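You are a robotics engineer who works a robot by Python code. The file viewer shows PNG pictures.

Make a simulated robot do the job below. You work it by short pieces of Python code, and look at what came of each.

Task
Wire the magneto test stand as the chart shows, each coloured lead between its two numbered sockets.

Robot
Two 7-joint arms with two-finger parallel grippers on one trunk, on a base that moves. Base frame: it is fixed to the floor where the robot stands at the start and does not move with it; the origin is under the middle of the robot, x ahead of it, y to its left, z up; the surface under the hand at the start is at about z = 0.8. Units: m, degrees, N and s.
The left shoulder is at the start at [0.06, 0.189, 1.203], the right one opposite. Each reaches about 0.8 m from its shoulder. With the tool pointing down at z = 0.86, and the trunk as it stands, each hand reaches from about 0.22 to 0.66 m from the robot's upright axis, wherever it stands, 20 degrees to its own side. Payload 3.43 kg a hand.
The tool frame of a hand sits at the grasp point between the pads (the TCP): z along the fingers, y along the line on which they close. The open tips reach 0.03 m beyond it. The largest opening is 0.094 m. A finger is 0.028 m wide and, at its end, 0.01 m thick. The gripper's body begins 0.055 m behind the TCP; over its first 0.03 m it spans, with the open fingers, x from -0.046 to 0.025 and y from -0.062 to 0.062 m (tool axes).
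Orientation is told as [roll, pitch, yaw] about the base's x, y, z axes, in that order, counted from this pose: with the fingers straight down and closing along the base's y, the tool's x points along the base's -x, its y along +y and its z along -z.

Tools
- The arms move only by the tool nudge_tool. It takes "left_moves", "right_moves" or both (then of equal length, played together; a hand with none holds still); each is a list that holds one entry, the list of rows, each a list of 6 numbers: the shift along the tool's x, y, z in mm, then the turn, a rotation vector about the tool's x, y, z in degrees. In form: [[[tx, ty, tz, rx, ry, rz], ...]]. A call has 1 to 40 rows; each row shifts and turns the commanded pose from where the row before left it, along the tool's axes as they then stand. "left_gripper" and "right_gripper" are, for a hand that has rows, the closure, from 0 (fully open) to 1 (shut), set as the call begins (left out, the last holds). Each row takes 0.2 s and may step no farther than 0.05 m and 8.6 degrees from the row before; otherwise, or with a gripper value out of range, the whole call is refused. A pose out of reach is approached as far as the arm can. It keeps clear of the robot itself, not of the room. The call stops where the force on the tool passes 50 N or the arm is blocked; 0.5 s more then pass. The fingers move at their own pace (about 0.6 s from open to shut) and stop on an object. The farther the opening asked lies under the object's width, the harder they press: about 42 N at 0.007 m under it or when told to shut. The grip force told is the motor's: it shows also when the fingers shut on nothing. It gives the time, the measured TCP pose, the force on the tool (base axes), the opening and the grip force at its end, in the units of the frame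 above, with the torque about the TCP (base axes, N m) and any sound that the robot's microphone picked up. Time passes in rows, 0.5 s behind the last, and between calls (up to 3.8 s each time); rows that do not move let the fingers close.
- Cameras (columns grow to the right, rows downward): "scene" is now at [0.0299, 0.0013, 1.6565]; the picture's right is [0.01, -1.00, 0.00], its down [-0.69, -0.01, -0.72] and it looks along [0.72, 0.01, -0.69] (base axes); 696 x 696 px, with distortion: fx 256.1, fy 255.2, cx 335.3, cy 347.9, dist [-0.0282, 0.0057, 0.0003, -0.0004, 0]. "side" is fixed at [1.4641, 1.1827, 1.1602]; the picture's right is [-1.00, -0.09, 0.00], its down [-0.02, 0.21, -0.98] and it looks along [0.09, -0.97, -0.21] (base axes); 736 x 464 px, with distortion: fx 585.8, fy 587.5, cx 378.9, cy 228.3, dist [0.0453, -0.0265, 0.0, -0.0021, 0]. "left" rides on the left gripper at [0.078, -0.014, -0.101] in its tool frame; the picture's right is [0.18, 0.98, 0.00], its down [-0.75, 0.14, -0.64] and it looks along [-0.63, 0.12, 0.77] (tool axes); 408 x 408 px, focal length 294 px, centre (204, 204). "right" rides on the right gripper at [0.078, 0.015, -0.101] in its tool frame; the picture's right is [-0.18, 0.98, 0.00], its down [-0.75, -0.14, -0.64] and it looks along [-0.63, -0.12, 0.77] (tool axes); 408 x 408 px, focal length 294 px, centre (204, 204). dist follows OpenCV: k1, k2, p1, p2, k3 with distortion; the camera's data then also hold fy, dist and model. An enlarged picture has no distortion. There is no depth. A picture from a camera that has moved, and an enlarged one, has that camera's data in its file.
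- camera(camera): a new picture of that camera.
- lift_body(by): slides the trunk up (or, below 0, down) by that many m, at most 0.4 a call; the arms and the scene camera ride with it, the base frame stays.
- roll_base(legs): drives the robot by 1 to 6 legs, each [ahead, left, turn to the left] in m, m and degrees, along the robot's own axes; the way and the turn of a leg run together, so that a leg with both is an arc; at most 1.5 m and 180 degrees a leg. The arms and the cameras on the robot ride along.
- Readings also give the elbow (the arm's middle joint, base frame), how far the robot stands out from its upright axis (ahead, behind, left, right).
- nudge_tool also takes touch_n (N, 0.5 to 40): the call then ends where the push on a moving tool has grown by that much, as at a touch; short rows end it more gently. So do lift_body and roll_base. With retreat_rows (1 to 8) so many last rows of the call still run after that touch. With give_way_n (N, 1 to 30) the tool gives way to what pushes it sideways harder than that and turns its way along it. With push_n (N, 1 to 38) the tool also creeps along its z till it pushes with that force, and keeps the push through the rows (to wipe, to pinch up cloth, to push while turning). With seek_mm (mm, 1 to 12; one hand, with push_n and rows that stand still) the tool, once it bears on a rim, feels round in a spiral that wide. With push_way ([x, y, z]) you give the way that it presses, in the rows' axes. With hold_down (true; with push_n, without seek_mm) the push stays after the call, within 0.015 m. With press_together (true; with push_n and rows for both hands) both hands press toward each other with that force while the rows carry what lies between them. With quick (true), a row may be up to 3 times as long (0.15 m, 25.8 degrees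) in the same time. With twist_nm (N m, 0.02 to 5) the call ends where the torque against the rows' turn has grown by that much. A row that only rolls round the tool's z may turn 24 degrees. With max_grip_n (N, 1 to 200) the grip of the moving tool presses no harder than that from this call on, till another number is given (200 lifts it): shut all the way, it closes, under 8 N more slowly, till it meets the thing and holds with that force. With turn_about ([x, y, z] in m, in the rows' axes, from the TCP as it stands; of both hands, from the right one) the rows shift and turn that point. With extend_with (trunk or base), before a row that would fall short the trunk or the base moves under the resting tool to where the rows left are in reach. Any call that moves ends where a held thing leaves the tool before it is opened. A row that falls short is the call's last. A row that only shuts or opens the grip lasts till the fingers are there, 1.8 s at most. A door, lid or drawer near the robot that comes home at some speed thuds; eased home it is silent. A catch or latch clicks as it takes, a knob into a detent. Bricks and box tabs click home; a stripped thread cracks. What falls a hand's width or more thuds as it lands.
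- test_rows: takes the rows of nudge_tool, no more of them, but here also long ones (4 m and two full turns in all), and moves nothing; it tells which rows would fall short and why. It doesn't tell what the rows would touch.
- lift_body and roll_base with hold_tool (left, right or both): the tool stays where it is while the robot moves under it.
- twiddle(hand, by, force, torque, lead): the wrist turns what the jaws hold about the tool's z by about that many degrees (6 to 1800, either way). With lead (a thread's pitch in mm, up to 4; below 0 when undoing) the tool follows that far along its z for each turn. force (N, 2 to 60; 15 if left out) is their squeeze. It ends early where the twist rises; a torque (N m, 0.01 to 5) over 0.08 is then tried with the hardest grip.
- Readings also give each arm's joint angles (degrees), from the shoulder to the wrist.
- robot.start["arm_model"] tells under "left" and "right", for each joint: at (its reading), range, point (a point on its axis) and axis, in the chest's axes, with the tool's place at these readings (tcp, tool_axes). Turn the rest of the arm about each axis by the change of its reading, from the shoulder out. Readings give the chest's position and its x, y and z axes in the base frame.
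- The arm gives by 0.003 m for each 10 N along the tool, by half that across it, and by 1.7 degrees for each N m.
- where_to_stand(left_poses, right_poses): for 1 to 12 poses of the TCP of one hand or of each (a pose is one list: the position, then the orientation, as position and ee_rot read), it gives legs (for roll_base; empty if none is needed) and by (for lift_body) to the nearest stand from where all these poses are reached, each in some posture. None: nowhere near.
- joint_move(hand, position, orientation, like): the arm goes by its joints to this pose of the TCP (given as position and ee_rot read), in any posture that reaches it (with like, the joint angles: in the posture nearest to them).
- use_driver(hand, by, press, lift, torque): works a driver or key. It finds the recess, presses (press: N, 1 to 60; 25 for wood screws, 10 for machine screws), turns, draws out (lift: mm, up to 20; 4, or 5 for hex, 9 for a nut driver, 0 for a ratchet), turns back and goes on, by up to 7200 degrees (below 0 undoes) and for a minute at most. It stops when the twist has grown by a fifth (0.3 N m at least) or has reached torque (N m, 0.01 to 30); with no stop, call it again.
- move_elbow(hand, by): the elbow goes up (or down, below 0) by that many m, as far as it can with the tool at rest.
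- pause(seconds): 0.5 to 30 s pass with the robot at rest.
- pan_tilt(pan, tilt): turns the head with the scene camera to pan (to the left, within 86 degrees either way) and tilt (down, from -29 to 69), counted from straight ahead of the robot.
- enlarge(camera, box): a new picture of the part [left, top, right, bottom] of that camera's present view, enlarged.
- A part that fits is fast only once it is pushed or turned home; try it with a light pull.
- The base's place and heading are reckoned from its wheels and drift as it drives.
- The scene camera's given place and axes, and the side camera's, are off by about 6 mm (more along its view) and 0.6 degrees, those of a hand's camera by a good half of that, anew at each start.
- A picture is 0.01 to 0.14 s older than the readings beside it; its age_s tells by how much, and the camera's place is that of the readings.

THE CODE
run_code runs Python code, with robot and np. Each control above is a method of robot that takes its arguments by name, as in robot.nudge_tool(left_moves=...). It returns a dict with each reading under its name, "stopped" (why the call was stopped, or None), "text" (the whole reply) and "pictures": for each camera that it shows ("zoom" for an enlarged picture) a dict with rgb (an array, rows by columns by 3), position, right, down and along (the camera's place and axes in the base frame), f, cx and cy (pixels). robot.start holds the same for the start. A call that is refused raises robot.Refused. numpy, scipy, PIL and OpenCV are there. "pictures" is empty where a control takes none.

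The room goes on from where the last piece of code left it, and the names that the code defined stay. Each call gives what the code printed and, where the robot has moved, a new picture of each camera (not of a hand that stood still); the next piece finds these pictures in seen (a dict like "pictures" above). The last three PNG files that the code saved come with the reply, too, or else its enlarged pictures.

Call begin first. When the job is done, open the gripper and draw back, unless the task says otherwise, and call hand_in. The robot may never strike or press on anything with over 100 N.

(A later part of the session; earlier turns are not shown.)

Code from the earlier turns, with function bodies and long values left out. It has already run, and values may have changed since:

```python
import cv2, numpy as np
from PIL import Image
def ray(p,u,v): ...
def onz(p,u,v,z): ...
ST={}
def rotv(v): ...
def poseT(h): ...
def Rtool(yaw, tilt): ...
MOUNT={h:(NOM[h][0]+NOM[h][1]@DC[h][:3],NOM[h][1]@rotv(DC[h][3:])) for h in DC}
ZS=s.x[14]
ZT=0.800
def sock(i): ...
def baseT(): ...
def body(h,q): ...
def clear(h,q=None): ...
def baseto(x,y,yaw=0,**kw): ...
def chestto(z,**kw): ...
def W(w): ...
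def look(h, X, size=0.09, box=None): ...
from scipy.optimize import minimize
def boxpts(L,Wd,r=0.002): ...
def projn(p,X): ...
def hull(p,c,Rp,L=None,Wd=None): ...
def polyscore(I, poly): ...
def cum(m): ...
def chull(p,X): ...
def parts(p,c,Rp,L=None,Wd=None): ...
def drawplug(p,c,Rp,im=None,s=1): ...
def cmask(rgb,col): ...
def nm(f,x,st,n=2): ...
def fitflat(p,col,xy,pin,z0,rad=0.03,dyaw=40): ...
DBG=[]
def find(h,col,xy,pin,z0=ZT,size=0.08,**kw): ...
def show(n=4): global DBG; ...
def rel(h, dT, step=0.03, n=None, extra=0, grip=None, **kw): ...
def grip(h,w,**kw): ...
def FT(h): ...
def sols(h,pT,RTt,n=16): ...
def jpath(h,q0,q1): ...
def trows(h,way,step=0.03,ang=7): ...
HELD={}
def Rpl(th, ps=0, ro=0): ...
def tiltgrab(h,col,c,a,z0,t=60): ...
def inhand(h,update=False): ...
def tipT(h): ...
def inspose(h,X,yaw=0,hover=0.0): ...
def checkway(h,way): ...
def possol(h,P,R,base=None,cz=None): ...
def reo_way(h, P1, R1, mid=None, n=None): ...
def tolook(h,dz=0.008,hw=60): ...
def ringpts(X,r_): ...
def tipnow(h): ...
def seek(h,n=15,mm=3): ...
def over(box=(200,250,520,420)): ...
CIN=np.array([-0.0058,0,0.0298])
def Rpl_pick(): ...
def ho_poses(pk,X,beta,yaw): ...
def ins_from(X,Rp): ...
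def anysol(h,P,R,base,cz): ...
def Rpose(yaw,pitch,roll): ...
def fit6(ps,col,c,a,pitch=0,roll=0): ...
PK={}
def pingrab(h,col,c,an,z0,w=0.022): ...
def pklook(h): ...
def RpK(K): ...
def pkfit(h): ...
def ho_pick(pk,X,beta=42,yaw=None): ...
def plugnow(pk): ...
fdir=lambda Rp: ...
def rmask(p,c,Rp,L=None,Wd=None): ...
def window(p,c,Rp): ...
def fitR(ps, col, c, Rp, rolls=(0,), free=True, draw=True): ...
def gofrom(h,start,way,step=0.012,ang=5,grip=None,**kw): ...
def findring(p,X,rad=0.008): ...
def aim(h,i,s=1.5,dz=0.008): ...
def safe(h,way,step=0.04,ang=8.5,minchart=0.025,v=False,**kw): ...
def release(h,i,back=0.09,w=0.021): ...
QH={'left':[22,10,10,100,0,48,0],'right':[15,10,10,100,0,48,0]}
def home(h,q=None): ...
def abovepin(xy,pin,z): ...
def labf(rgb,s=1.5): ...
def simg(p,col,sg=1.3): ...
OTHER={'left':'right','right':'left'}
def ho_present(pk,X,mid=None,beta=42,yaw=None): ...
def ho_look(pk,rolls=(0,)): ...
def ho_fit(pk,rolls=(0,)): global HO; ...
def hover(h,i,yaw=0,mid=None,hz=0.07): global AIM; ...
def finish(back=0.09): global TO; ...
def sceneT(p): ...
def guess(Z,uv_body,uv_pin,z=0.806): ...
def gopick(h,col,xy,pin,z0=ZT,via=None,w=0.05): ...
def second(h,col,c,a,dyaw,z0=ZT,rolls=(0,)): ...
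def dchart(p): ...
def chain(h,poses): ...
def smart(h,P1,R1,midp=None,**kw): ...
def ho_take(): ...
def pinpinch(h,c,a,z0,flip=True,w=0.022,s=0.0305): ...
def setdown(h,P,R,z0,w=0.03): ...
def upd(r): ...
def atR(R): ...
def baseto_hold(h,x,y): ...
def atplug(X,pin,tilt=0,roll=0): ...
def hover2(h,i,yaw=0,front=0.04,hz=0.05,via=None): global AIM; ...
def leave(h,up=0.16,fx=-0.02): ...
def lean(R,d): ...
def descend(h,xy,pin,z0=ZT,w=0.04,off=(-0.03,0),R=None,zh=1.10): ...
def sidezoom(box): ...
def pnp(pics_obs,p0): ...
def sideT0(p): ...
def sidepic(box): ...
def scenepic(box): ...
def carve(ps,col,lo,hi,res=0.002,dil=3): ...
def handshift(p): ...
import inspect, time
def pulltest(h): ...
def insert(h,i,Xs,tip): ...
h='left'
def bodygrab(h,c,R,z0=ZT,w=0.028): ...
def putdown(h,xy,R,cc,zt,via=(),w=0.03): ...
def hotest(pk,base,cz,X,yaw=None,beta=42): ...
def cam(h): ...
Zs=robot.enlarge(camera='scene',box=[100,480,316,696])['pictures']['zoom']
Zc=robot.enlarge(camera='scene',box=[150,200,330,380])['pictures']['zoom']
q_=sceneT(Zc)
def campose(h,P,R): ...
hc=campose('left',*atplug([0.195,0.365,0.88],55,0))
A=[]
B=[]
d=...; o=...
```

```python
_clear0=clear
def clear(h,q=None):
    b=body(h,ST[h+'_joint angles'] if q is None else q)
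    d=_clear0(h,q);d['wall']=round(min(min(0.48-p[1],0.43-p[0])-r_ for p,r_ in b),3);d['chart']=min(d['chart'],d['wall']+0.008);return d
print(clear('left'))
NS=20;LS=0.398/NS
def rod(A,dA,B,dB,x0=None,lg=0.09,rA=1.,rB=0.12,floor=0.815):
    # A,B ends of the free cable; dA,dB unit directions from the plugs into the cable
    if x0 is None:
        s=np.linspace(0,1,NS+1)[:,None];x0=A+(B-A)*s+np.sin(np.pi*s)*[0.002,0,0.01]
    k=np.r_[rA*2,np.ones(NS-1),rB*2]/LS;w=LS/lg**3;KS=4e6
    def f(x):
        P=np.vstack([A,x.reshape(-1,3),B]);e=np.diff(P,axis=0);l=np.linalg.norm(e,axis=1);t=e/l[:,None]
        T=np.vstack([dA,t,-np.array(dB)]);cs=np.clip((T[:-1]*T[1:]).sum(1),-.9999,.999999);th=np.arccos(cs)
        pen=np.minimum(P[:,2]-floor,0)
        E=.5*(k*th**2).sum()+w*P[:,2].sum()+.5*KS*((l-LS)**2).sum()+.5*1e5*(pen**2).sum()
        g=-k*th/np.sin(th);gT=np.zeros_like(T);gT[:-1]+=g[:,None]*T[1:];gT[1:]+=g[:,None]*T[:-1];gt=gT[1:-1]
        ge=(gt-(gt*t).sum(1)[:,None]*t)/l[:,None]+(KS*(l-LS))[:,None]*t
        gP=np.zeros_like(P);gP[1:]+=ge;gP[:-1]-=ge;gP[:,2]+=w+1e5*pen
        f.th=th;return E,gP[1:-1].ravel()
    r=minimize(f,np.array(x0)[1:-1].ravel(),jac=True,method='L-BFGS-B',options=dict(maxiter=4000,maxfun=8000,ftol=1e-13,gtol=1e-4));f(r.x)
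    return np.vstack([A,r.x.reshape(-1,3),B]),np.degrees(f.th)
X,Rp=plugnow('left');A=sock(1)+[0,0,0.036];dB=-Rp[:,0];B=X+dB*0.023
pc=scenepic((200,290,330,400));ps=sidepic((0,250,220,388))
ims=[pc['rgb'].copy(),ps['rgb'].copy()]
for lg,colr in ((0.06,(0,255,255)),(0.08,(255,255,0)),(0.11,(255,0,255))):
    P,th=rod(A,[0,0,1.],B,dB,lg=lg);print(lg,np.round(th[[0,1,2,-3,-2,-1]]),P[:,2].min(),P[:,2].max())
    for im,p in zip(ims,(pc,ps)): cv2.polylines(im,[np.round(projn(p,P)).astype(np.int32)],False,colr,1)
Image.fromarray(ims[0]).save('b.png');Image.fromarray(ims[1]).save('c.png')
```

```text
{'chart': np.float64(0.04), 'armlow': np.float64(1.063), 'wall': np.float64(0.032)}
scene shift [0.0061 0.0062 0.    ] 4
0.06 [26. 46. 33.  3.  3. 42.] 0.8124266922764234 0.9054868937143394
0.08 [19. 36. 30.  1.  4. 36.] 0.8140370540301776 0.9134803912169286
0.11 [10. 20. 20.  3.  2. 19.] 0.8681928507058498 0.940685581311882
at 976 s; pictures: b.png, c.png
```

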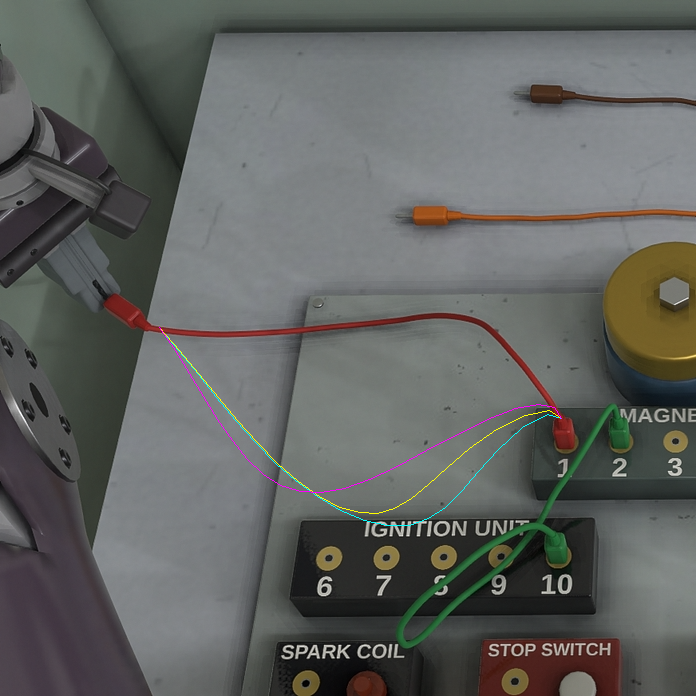

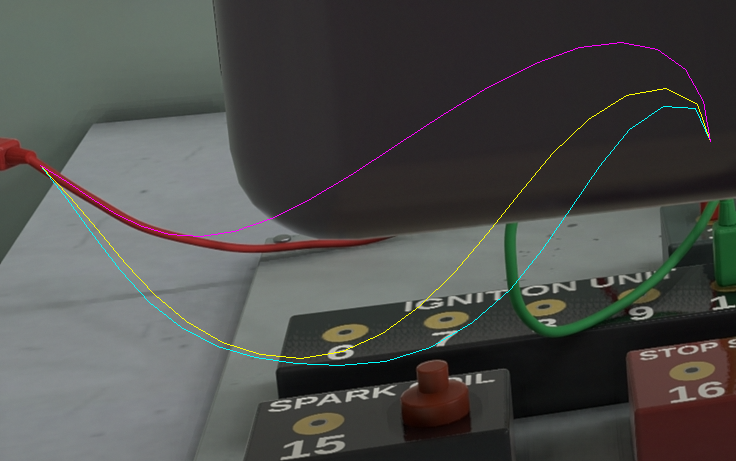

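```python
def cdir(yaw,tilt): return np.array([-np.cos(np.radians(yaw))*np.cos(np.radians(tilt)),-np.sin(np.radians(yaw))*np.cos(np.radians(tilt)),np.sin(np.radians(tilt))])
def simpath(A,pts,lg=0.10,rB=0.12,n=4):
    P=None;out=[]
    for k,(p0,p1) in enumerate(zip(pts[:-1],pts[1:])):
        for s in np.linspace(0,1,n+1)[(0 if k==0 else 1):]:
            v=np.array(p0)*(1-s)+np.array(p1)*s;d=cdir(v[3],v[4]);B=v[:3]+d*0.023
            if P is not None: P=P+np.linspace(0,1,NS+1)[:,None]*(B-P[-1])
            P,th=rod(A,[0,0,1.],B,d,P,lg=lg,rB=rB)
        out.append((round(th[-1]),np.round(P[NS//2],2).tolist()))
    return out
t0=time.time()
s0=(0.083,0.363,0.88,55,0)
for nm_,pts in dict(A=[s0,(0.0,0.33,0.95,90,10),(-0.06,0.24,1.03,120,42),(-0.06,0.2,1.0,120,90),(-0.08,0.145,0.86,120,90)],
   A2=[s0,(0.0,0.33,0.90,90,15),(-0.04,0.24,0.94,120,42),(-0.04,0.2,0.94,120,90),(-0.08,0.145,0.86,120,90)],
   B=[s0,(-0.08,0.35,0.94,100,5),(-0.24,0.245,0.99,120,42),(-0.2,0.25,0.97,120,90),(-0.02,0.28,0.92,120,90),(-0.08,0.145,0.86,120,90)],
   C=[s0,(0.05,0.33,1.05,90,0),(-0.04,0.24,1.17,120,42),(-0.04,0.2,1.12,120,90),(-0.08,0.145,0.86,120,90)]).items():
    for lg in (0.09,0.11): print(nm_,lg,simpath(A,pts,lg))
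print(time.time()-t0)
```

```text
A 0.09 [(58, [-0.09, 0.18, 0.86]), (76, [-0.14, 0.09, 0.95]), (82, [-0.16, 0.11, 0.93]), (86, [-0.1, -0.02, 0.86])]
A 0.11 [(44, [-0.11, 0.16, 0.94]), (14, [0.05, 0.08, 1.06]), (25, [0.01, 0.06, 1.07]), (34, [-0.1, 0.05, 1.02])]
A2 0.09 [(55, [-0.09, 0.16, 0.84]), (86, [-0.1, 0.1, 0.85]), (83, [-0.15, 0.1, 0.9]), (86, [-0.1, -0.02, 0.86])]
A2 0.11 [(43, [-0.11, 0.16, 0.92]), (40, [0.11, 0.12, 0.99]), (17, [0.04, 0.1, 1.06]), (34, [0.01, 0.18, 1.02])]
B 0.09 [(49, [-0.11, 0.17, 0.86]), (65, [-0.16, 0.08, 0.91]), (81, [-0.16, 0.08, 0.93]), (81, [-0.14, 0.16, 0.9]), (86, [-0.1, -0.02, 0.86])]
B 0.11 [(34, [-0.13, 0.14, 0.93]), (26, [-0.12, 0.07, 1.01]), (37, [-0.07, 0.13, 1.04]), (15, [-0.01, 0.14, 1.05]), (34, [-0.1, 0.05, 1.02])]
C 0.09 [(62, [-0.03, 0.23, 0.9]), (60, [0.07, 0.14, 1.05]), (89, [0.07, 0.19, 1.01]), (86, [0.08, 0.18, 0.86])]
C 0.11 [(30, [0.11, 0.13, 1.0]), (44, [0.02, 0.09, 1.08]), (60, [0.01, 0.05, 1.08]), (34, [-0.1, 0.05, 1.02])]
31.748615980148315
at 976 s; pictures: none, as the robot has not moved
```

```python
safe(h,chain(h,[atplug([0.075,0.30,0.95],92,6)]),v=True);cam(h)
baseto(-0.53,-0.035)
print(baseT(),clear(h))
safe(h,chain(h,[atplug([-0.05,0.25,1.0],108,24)]),v=True);cam(h)
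b=baseT();X=np.array([b[0]+0.47,b[1]+0.24,1.03])
P1,R1=ho_pick('left',X,42,30);safe(h,chain(h,[(P1,R1)]),v=True);cam(h)
show();print(clear(h))
Image.fromarray(over((200,260,380,420))['rgb']).save('b.png')
```

```text
left q [26. 50. 12. 79.  8. 42. 60.] err 0.0026 chart 0.052
[-0.5257 -0.0296 -0.255 ] {'chart': np.float64(0.07800000000000001), 'armlow': np.float64(1.13), 'wall': np.float64(0.07)}
left q [29. 39. 17. 90. 35. 44. 52.] err 0.0008 chart 0.07400000000000001
left q [33. 32. 25. 98. 64. 48. 34.] err 0.0009 chart 0.07400000000000001
{'chart': np.float64(0.07800000000000001), 'armlow': np.float64(1.133), 'wall': np.float64(0.07)}
at 983 s; pictures: scene, right, left, side, a.png, b.png
```

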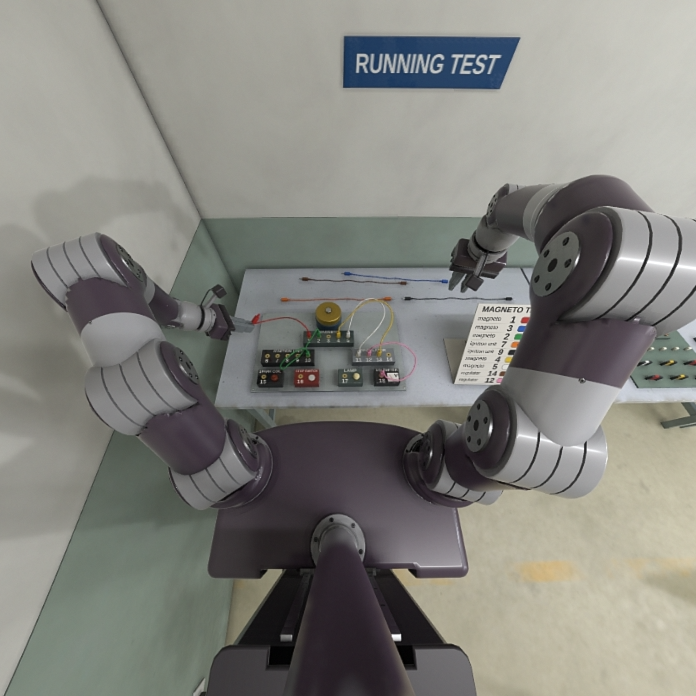

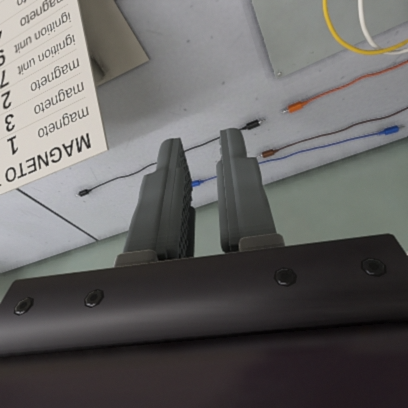

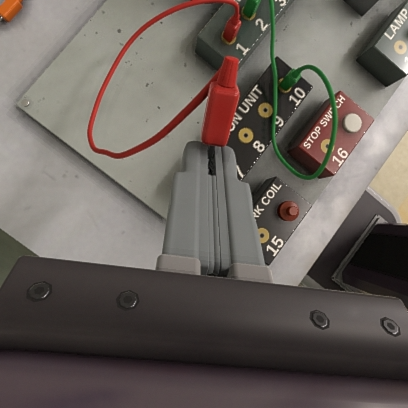

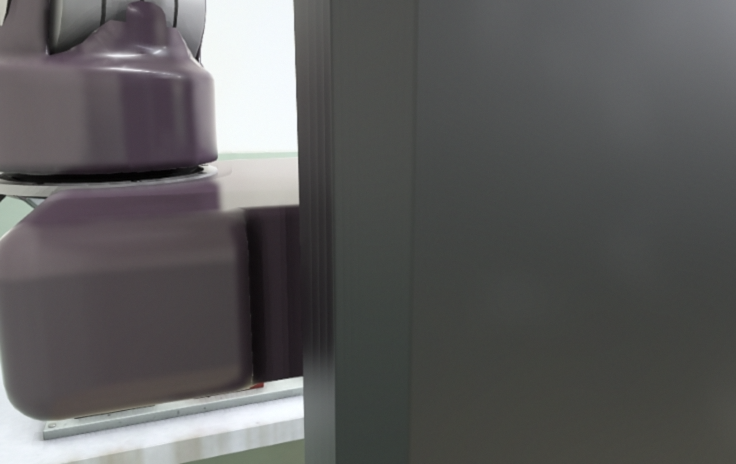

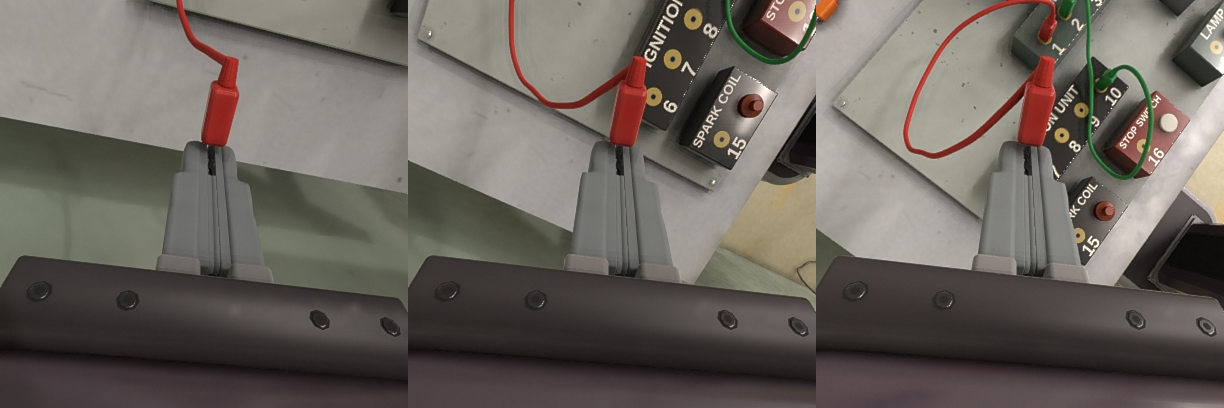

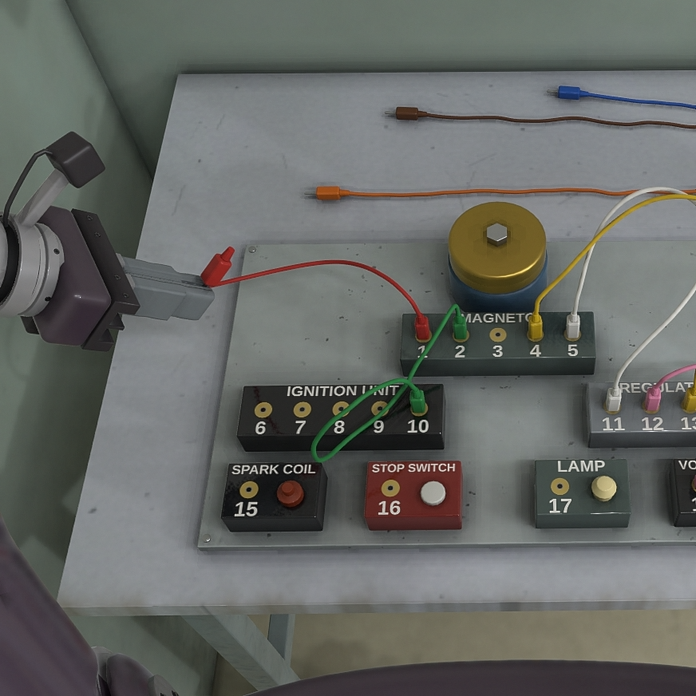

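```python
for xb in (-0.63,-0.72):
    baseto(xb,-0.02);cam(h);print(plugnow(h)[0],np.linalg.norm(plugnow(h)[0]-A),FT(h))
show()
Image.fromarray(over((200,240,380,420))['rgb']).save('b.png')
```

```text
[-0.1604  0.2192  1.029 ] 0.2629251925120345 [-0.3258  0.2527 -0.1   ]
[-0.2466  0.2225  1.0282] 0.3239316855528869 [ 0.7213 -0.0989  0.2   ]
at 987 s; pictures: scene, right, left, side, a.png, b.png
```

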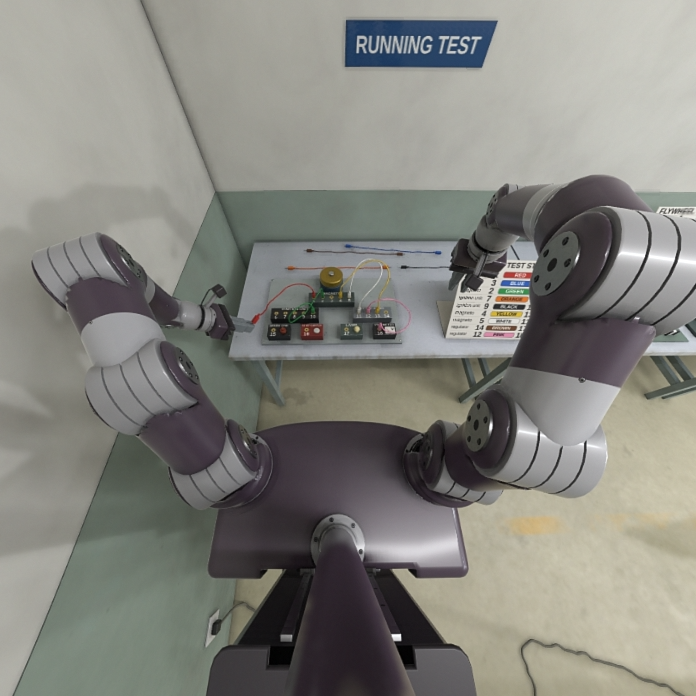

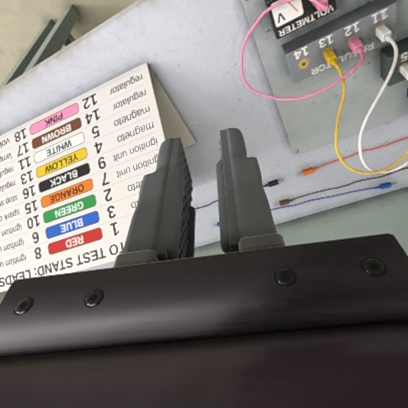

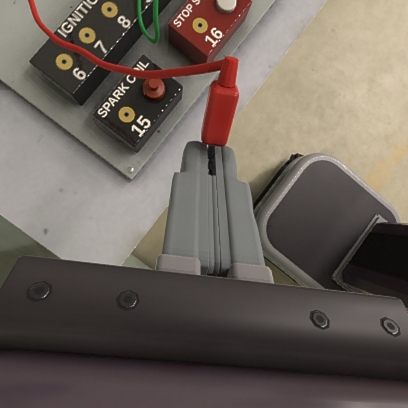

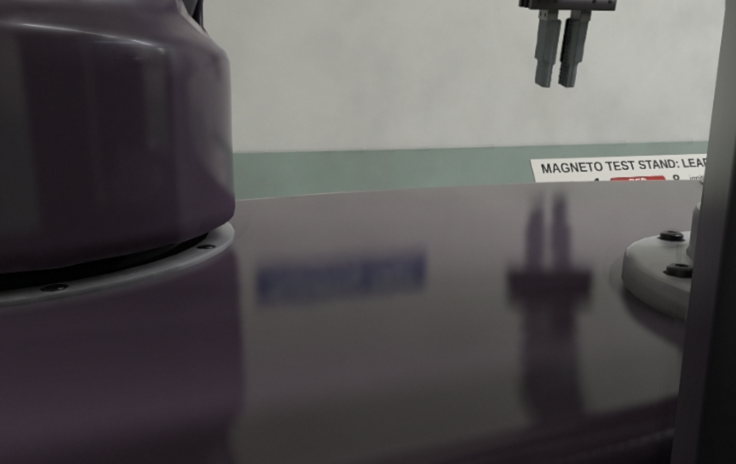

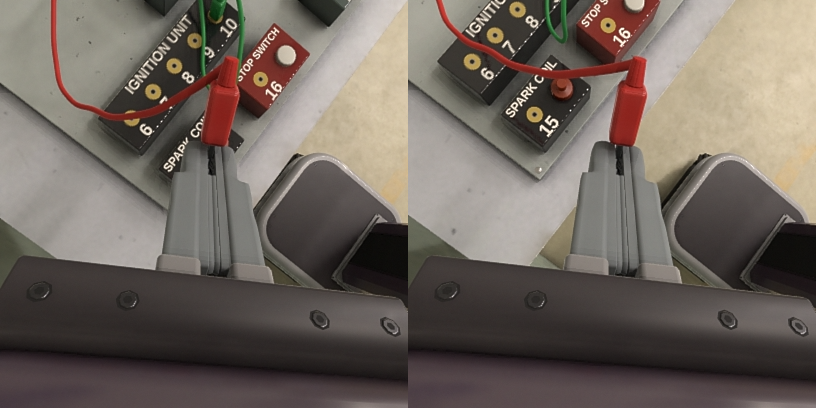

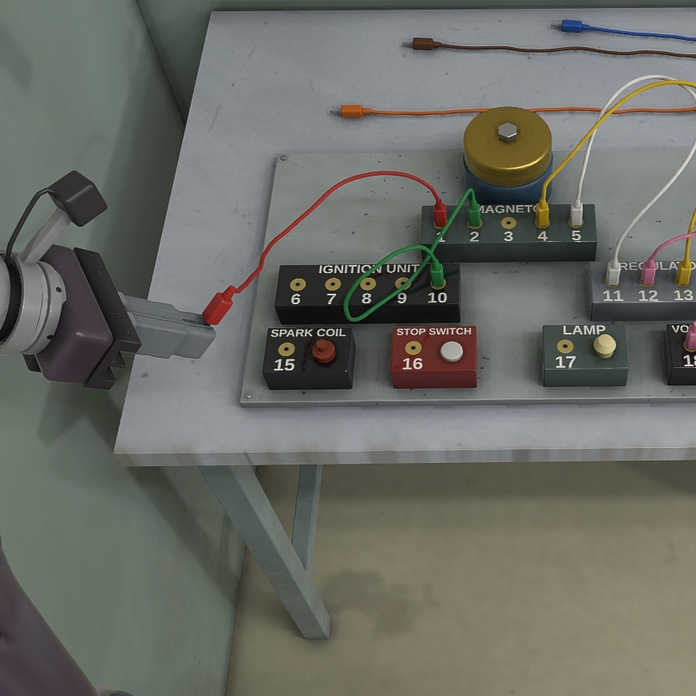

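```python
HO_=ho_look('left');show()
```

```text
right q [-31.  18.  63.  60.  93.  40. -64.] err 0.0029 chart 0.322
fitR [ 0.1 -0.1  1.1  1.2  0.1  0.  -0.2  0.7] q 0.86
at 995 s; pictures: scene, right, side, a.png
```

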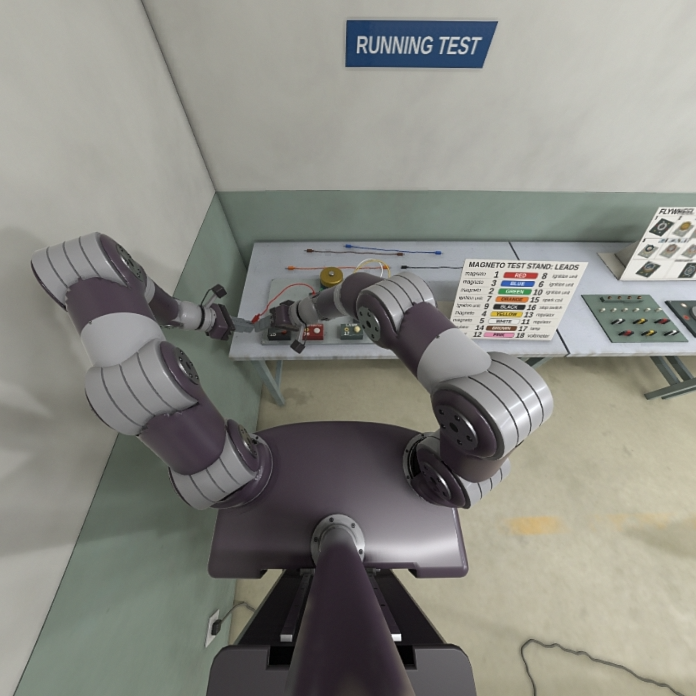

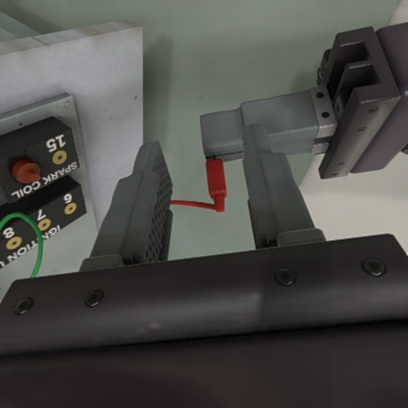

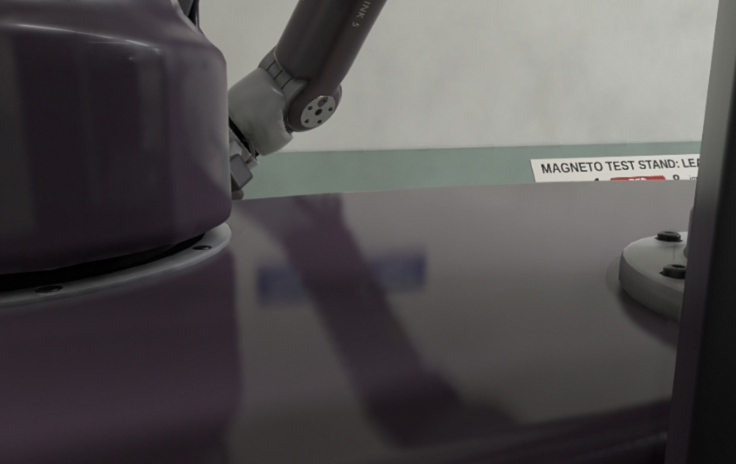

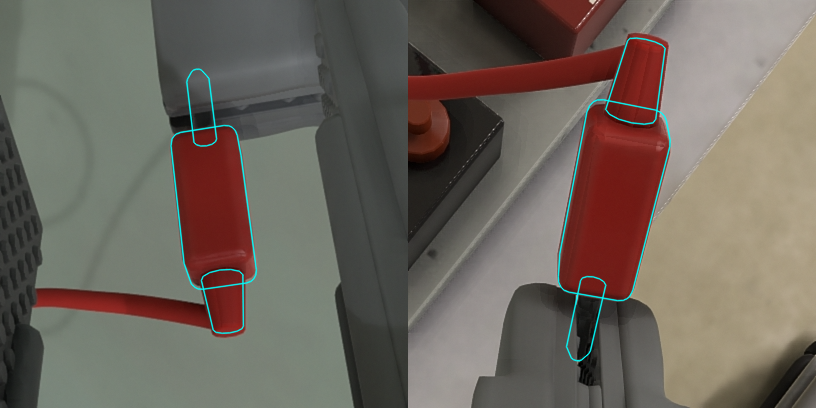

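```python
def ho_take():
    pk=HO['pk'];ins=OTHER[pk];X2,Rp2=HO['X'],HO['Rp'];col=PK[pk]['col']
    P2,R2=ins_from(X2,Rp2);f_=fdir(Rp2);a_=Rp2[:,0]
    way=[(P2-f_*0.035-a_*0.008,R2),(P2-a_*0.006,R2),(P2,R2)]
    t=trows(ins,way);assert 'every row' in t,t
    r=gofrom(ins,HO['tool'],way,grip=W(0.032),touch_n=4);assert not r['stopped']
    ho_take2()
def ho_take2(qmin=0.6):
    pk=HO['pk'];ins=OTHER[pk];X2,Rp2=HO['X'],HO['Rp'];col=PK[pk]['col'];a_=Rp2[:,0]
    p=look(ins,X2,0.07);Pt,Rt=p['tool'];c0=Pt+Rt@CIN;R0p=Rt@Rpl(30)
    S_=simg(p,col)*window(p,c0,R0p)
    f=lambda x:-float((S_*rmask(p,c0+R0p@[x[0],x[1],0]/1000,R0p@rotv([0,0,x[2]]))).sum())
    x=nm(f,[0,0,0],[1.5,1.5,3]);c1=c0+R0p@[x[0],x[1],0]/1000;q=-f(x)/((S_!=0)*rmask(p,c1,R0p)).sum()
    DBG.append(drawplug(p,c1,R0p@rotv([0,0,x[2]])));print('between fingers (along, across, turn)',np.round(x,1),'q',round(q,2))
    assert q>qmin and abs(x[0])<3.5 and abs(x[1])<4
    da=x[0] if x[0]<-1.0 else 0.
    if abs(x[1])>0.8 or da: rel(ins,(R0p[:,1]*x[1]+R0p[:,0]*da)/1000,n=1)
    r=grip(ins,None);print('width',r[ins+'_width'],FT(ins))
    assert 0.009<r[ins+'_width']<0.013
    HELD[ins]=dict(col=col,c=CIN+Rpl(30)[:,0]*(x[0]-da+0.4)/1000+[0,-0.0003,0],th=30,ps=0.)
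    grip(pk,0.018);P,R=poseT(pk);rel(pk,a_*0.02-R[:,2]*0.02,step=0.01)
    sg=1 if pk=='left' else -1;room=clear(pk)['wall']
    dy=0.07 if pk=='right' else float(np.clip(room-0.035,0,0.07))
    if dy<0.04: rel(ins,[0,-(0.04-dy),0])
    rel(pk,[-0.01,sg*dy,0.07]);rel(pk,[0,-0.01*sg,0.05]);print(clear(pk))
try: ho_take()
finally: show()
```

```text
between fingers (along, across, turn) [ 0.7  0.1 -0.7] q 0.77
width 0.0107 [0.7287 0.6626 0.4   ]
{'chart': np.float64(0.047), 'armlow': np.float64(1.227), 'wall': np.float64(0.039)}
at 1004 s; pictures: scene, right, left, side, a.png
```

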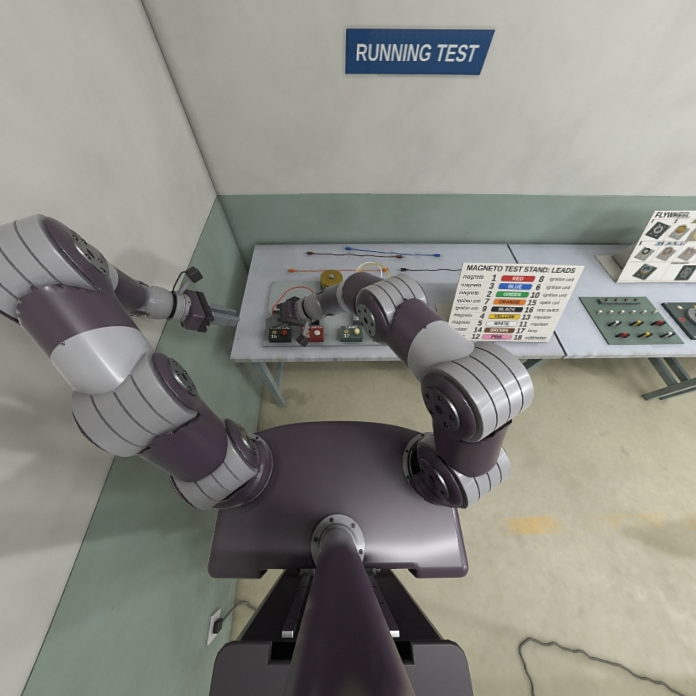

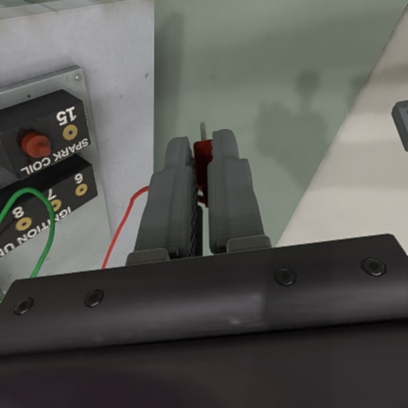

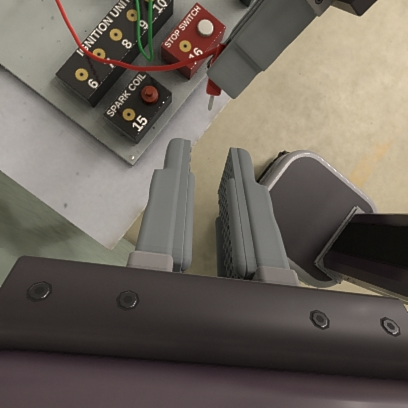

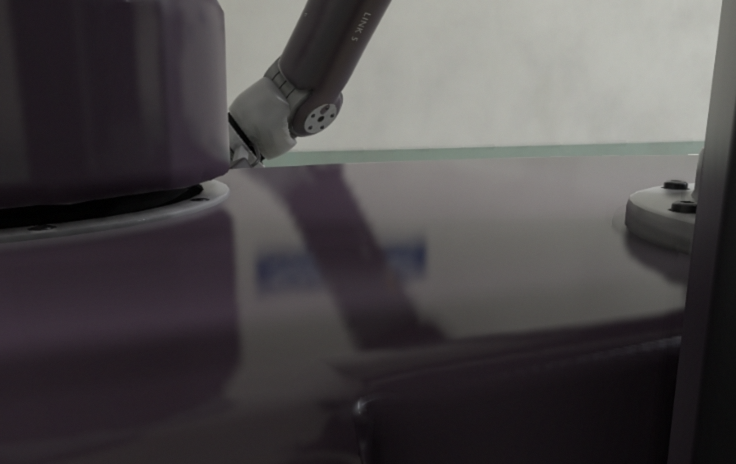

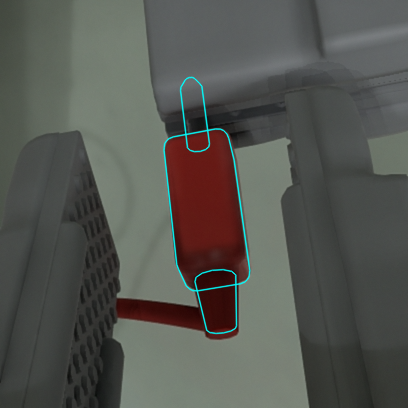

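```python
print(jpath('left',ST['left_joint angles'],QH['left']))
home('left');print(clear('left'))
h='right'
P1,R1=inspose(h,[-0.215,0.205,ZS],15,0.125);smart(h,P1,R1,v=True);cam(h)
baseto(-0.60,-0.01);print(tipnow(h),ST['chest position'][2]);cam(h)
show()
Image.fromarray(over((200,260,380,420))['rgb']).save('b.png')
```

```text
(np.float64(0.047), np.float64(1.101))
home left [22.  9. 12. 99.  0. 48. -0.] [-0.2794  0.3247  1.2219]
{'chart': np.float64(0.093), 'armlow': np.float64(1.326), 'wall': np.float64(0.085)}
right q [-50.  44.  30.  57. -37.  28.  64.] err 0.0015 chart 0.22
[-0.0944  0.2125  0.973 ] 1.226
at 1010 s; pictures: scene, right, left, side, a.png, b.png
```

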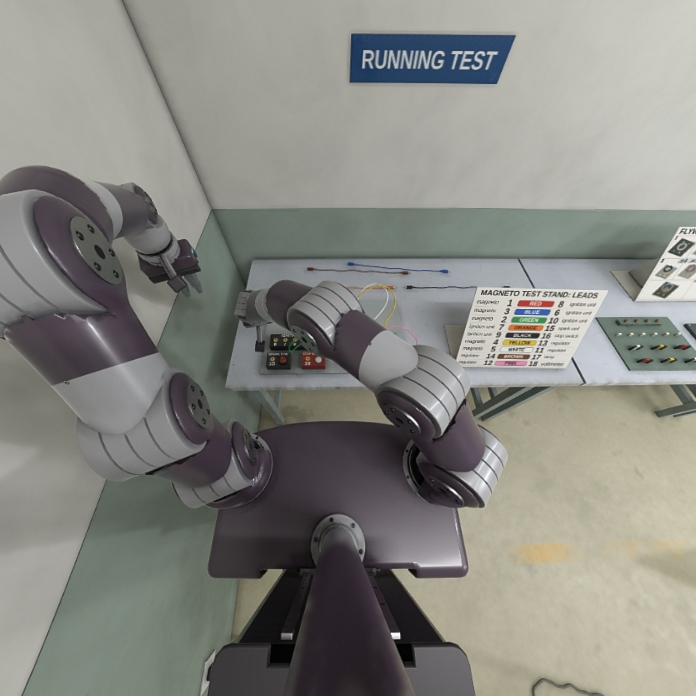

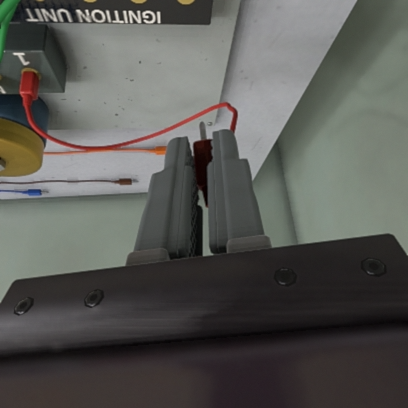

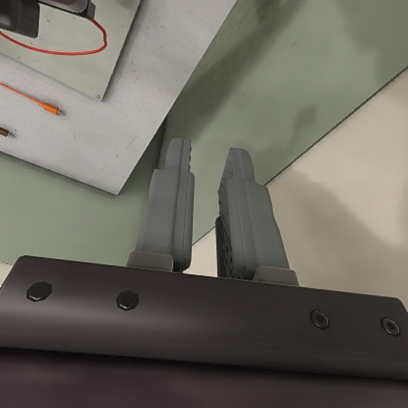

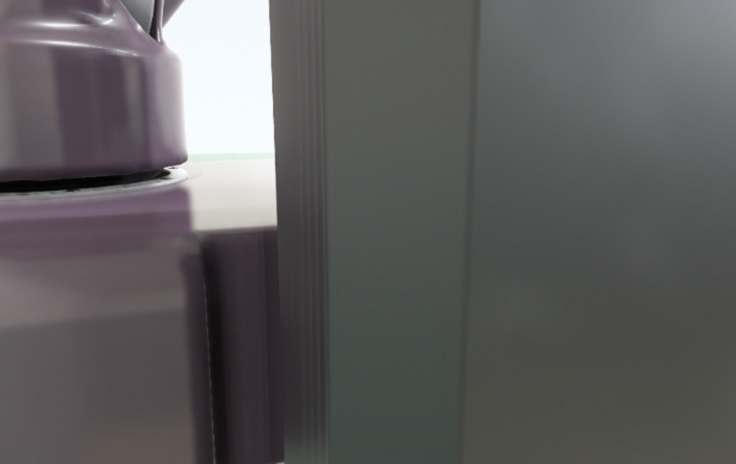

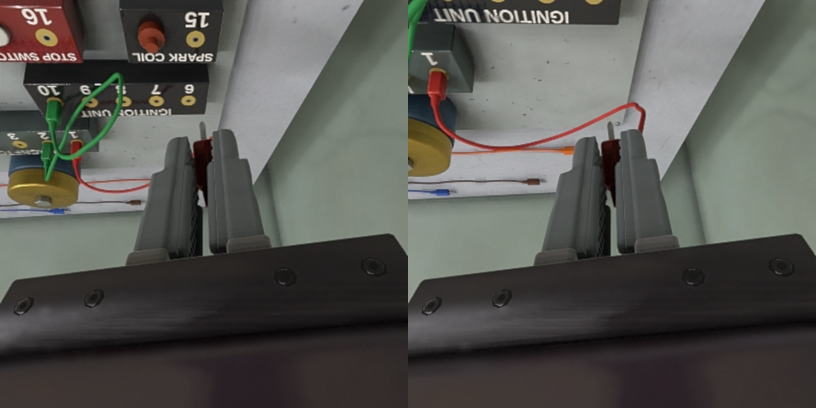

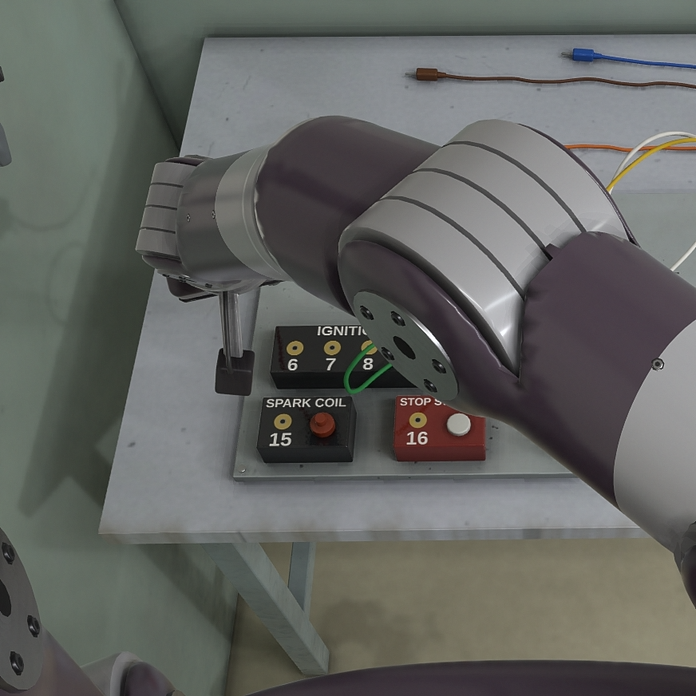

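```python
hover2(h,8,15,front=-0.018,hz=0.04,via=[(-0.055,0.18,0.085)]);show()
```

```text
right q [-43.  45.  49.  49. -56.  17.  79.] err 0.0016 chart 0.223
F [-0.1208 -0.2746 -0.8   ]
ring-model [ 0.8 -4.   0. ] q 0.93 tip-ring [-0.9  2.7 15.6]
at 1013 s; pictures: scene, right, side, a.png
```

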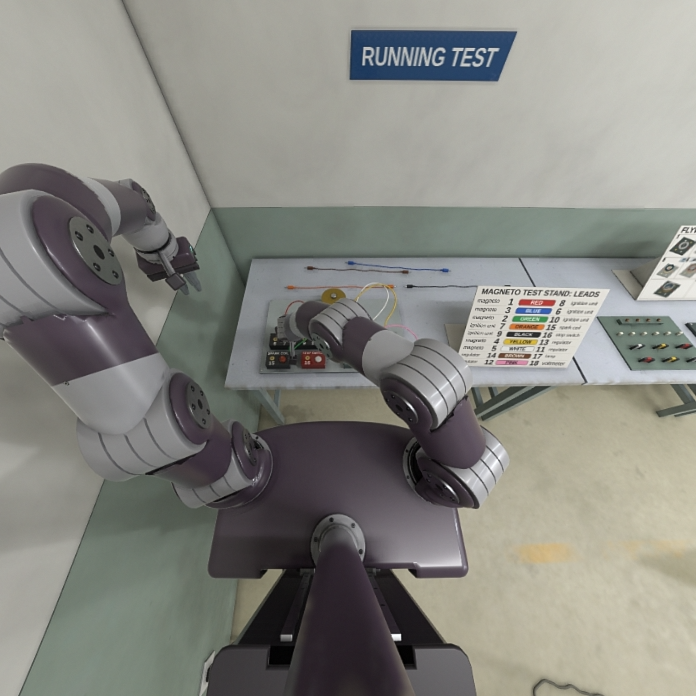

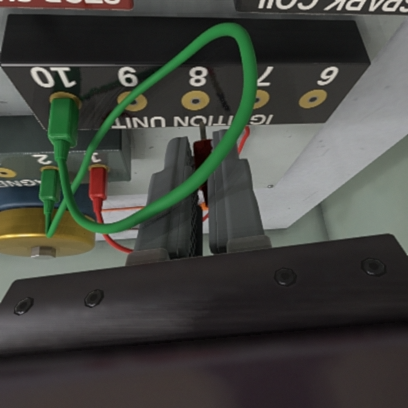

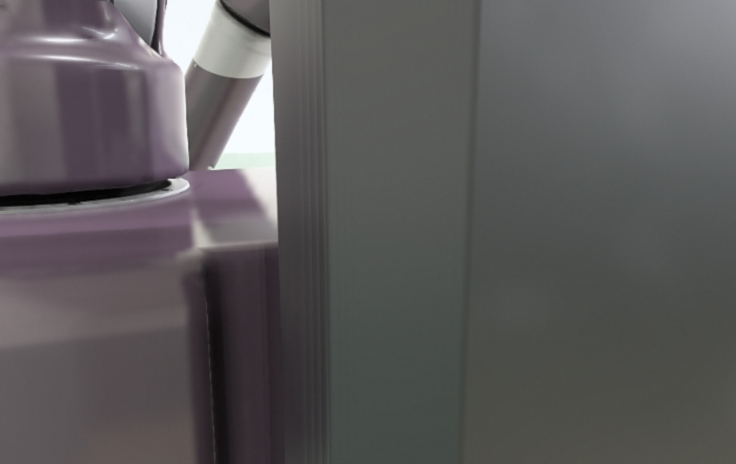

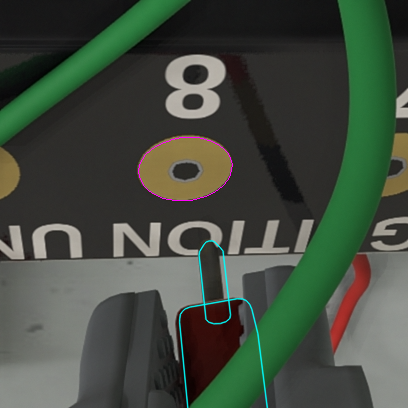

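```python
finish();cam(h);show()
```

```text
ring-model [ 1.4 -5.   0. ] q 0.88 tip-ring [-0.5  1.5  4. ]
seek: heard snap depth -13.0 went [-1.2  0.1 -6.5] tip-ring [  0.3   1.1 -13.8]  it sank and bears again, or is held fro [-1.5595  1.6697  2.5   ]
press [-3.8 -2.2 16.2] dz -0.1 None None
done 8 red [-46.  24.  68.  50. -62.  18.  88.]
at 1026 s; pictures: scene, right, side, a.png
```

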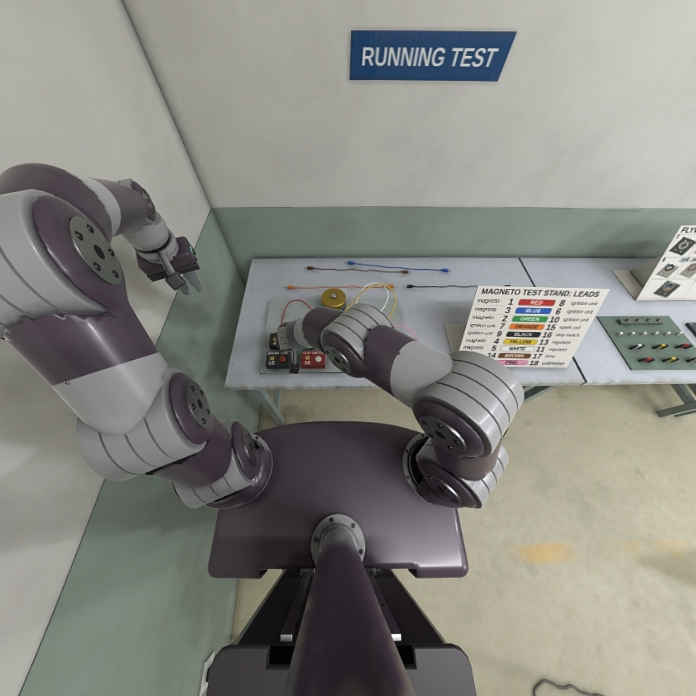

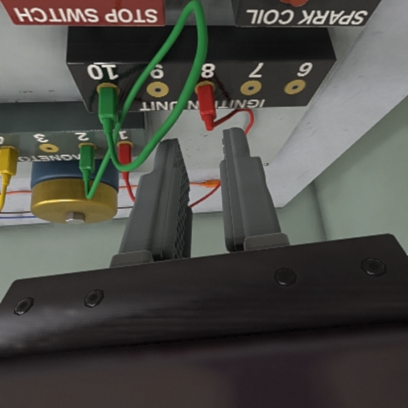

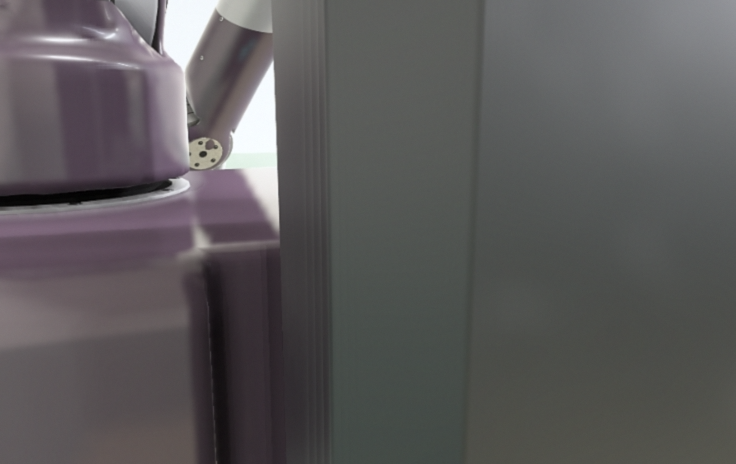

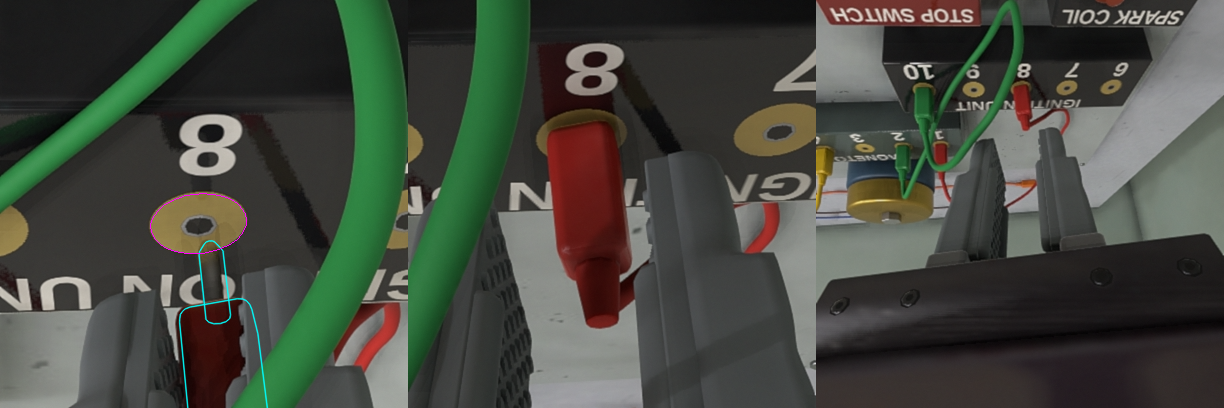

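```python
r=rel(h,[-0.01,-0.02,0.13],step=0.01,touch_n=3);print(r['stopped'])
safe(h,chain(h,[(poseT(h)[0]+[0,-0.25,0.08],Rtool(-10,-20))]),v=True)
home(h)
baseto(-0.55,-0.25);chestto(1.40)
Image.fromarray(sidezoom((70,250,270,376))).save('b.png')
Z=over((205,280,405,410));Image.fromarray(Z['rgb']).save('c.png')
```

```text
None
right q [-12.  -7.  37. 100. -14.  32.  33.] err 0.0026 chart 0.323
home right [15.  3. 24. 92.  0. 49.  0.] [-0.1473 -0.3034  1.2165]
at 1042 s; pictures: scene, right, left, side, b.png, c.png
```

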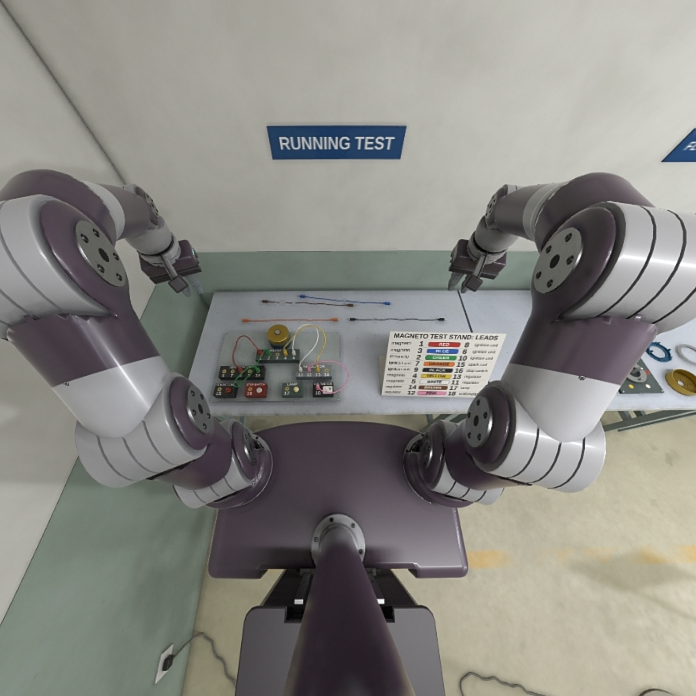

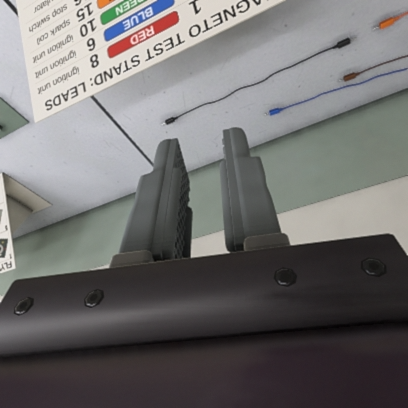

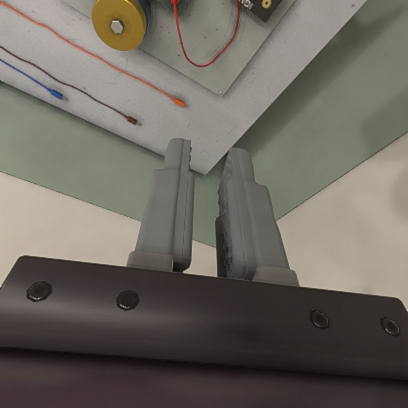

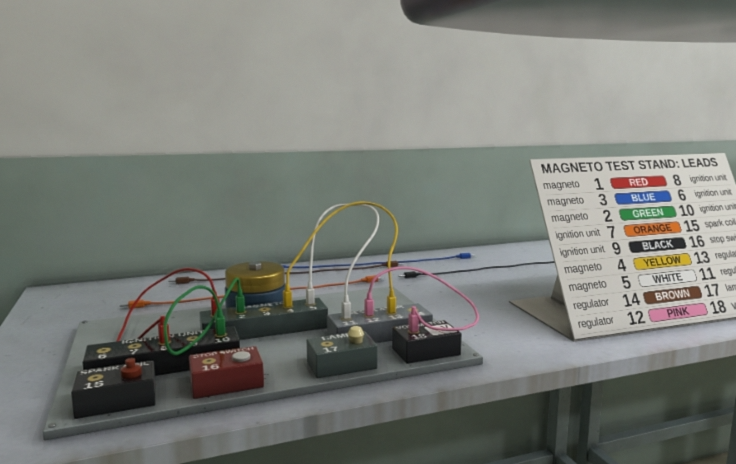

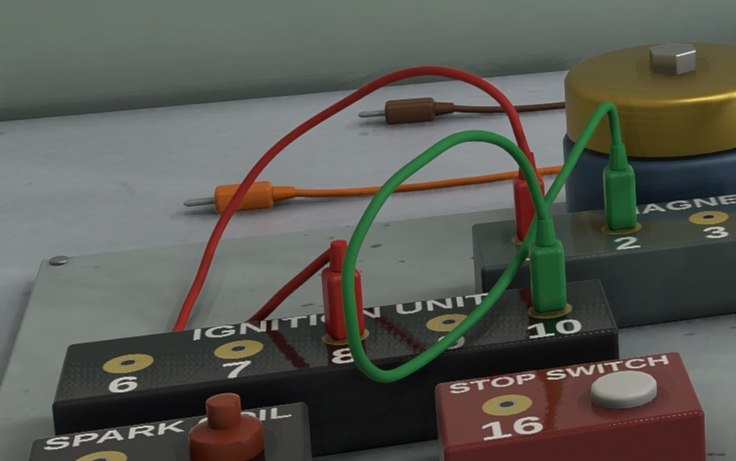

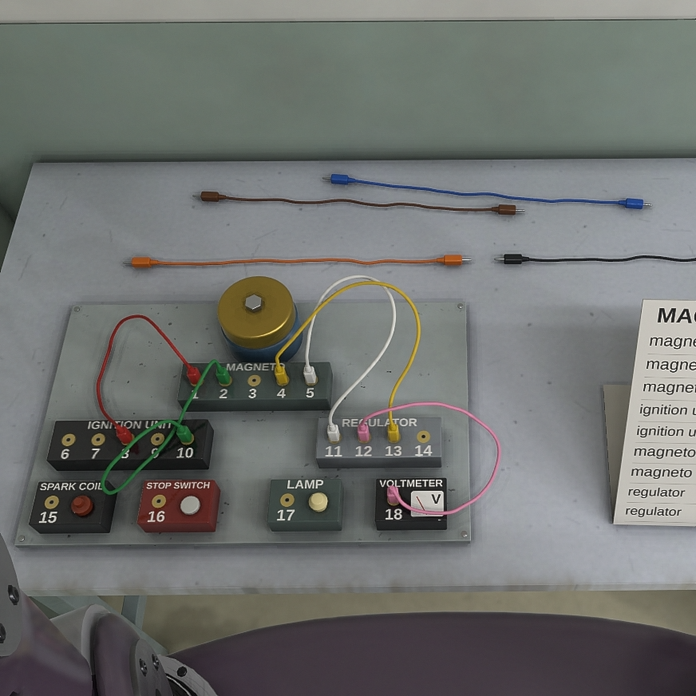

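```python
chestto(1.22);baseto(-0.33,-0.07);print(baseT())
h='right'
descend(h,(0.212,-0.255),-90,off=(0.0,0))
c,a,q=find(h,'orange',(0.212,-0.255),-90);show()
```

```text
[-0.3312 -0.0707 -0.355 ]
right q [ 3. 58. 27. 60.  0. 34. 87.] err 0.0017 chart 0.14600000000000002
find orange [ 0.2145 -0.2512  0.806 ] -89.8 q 0.92
at 1053 s; pictures: scene, right, left, side, a.png
```

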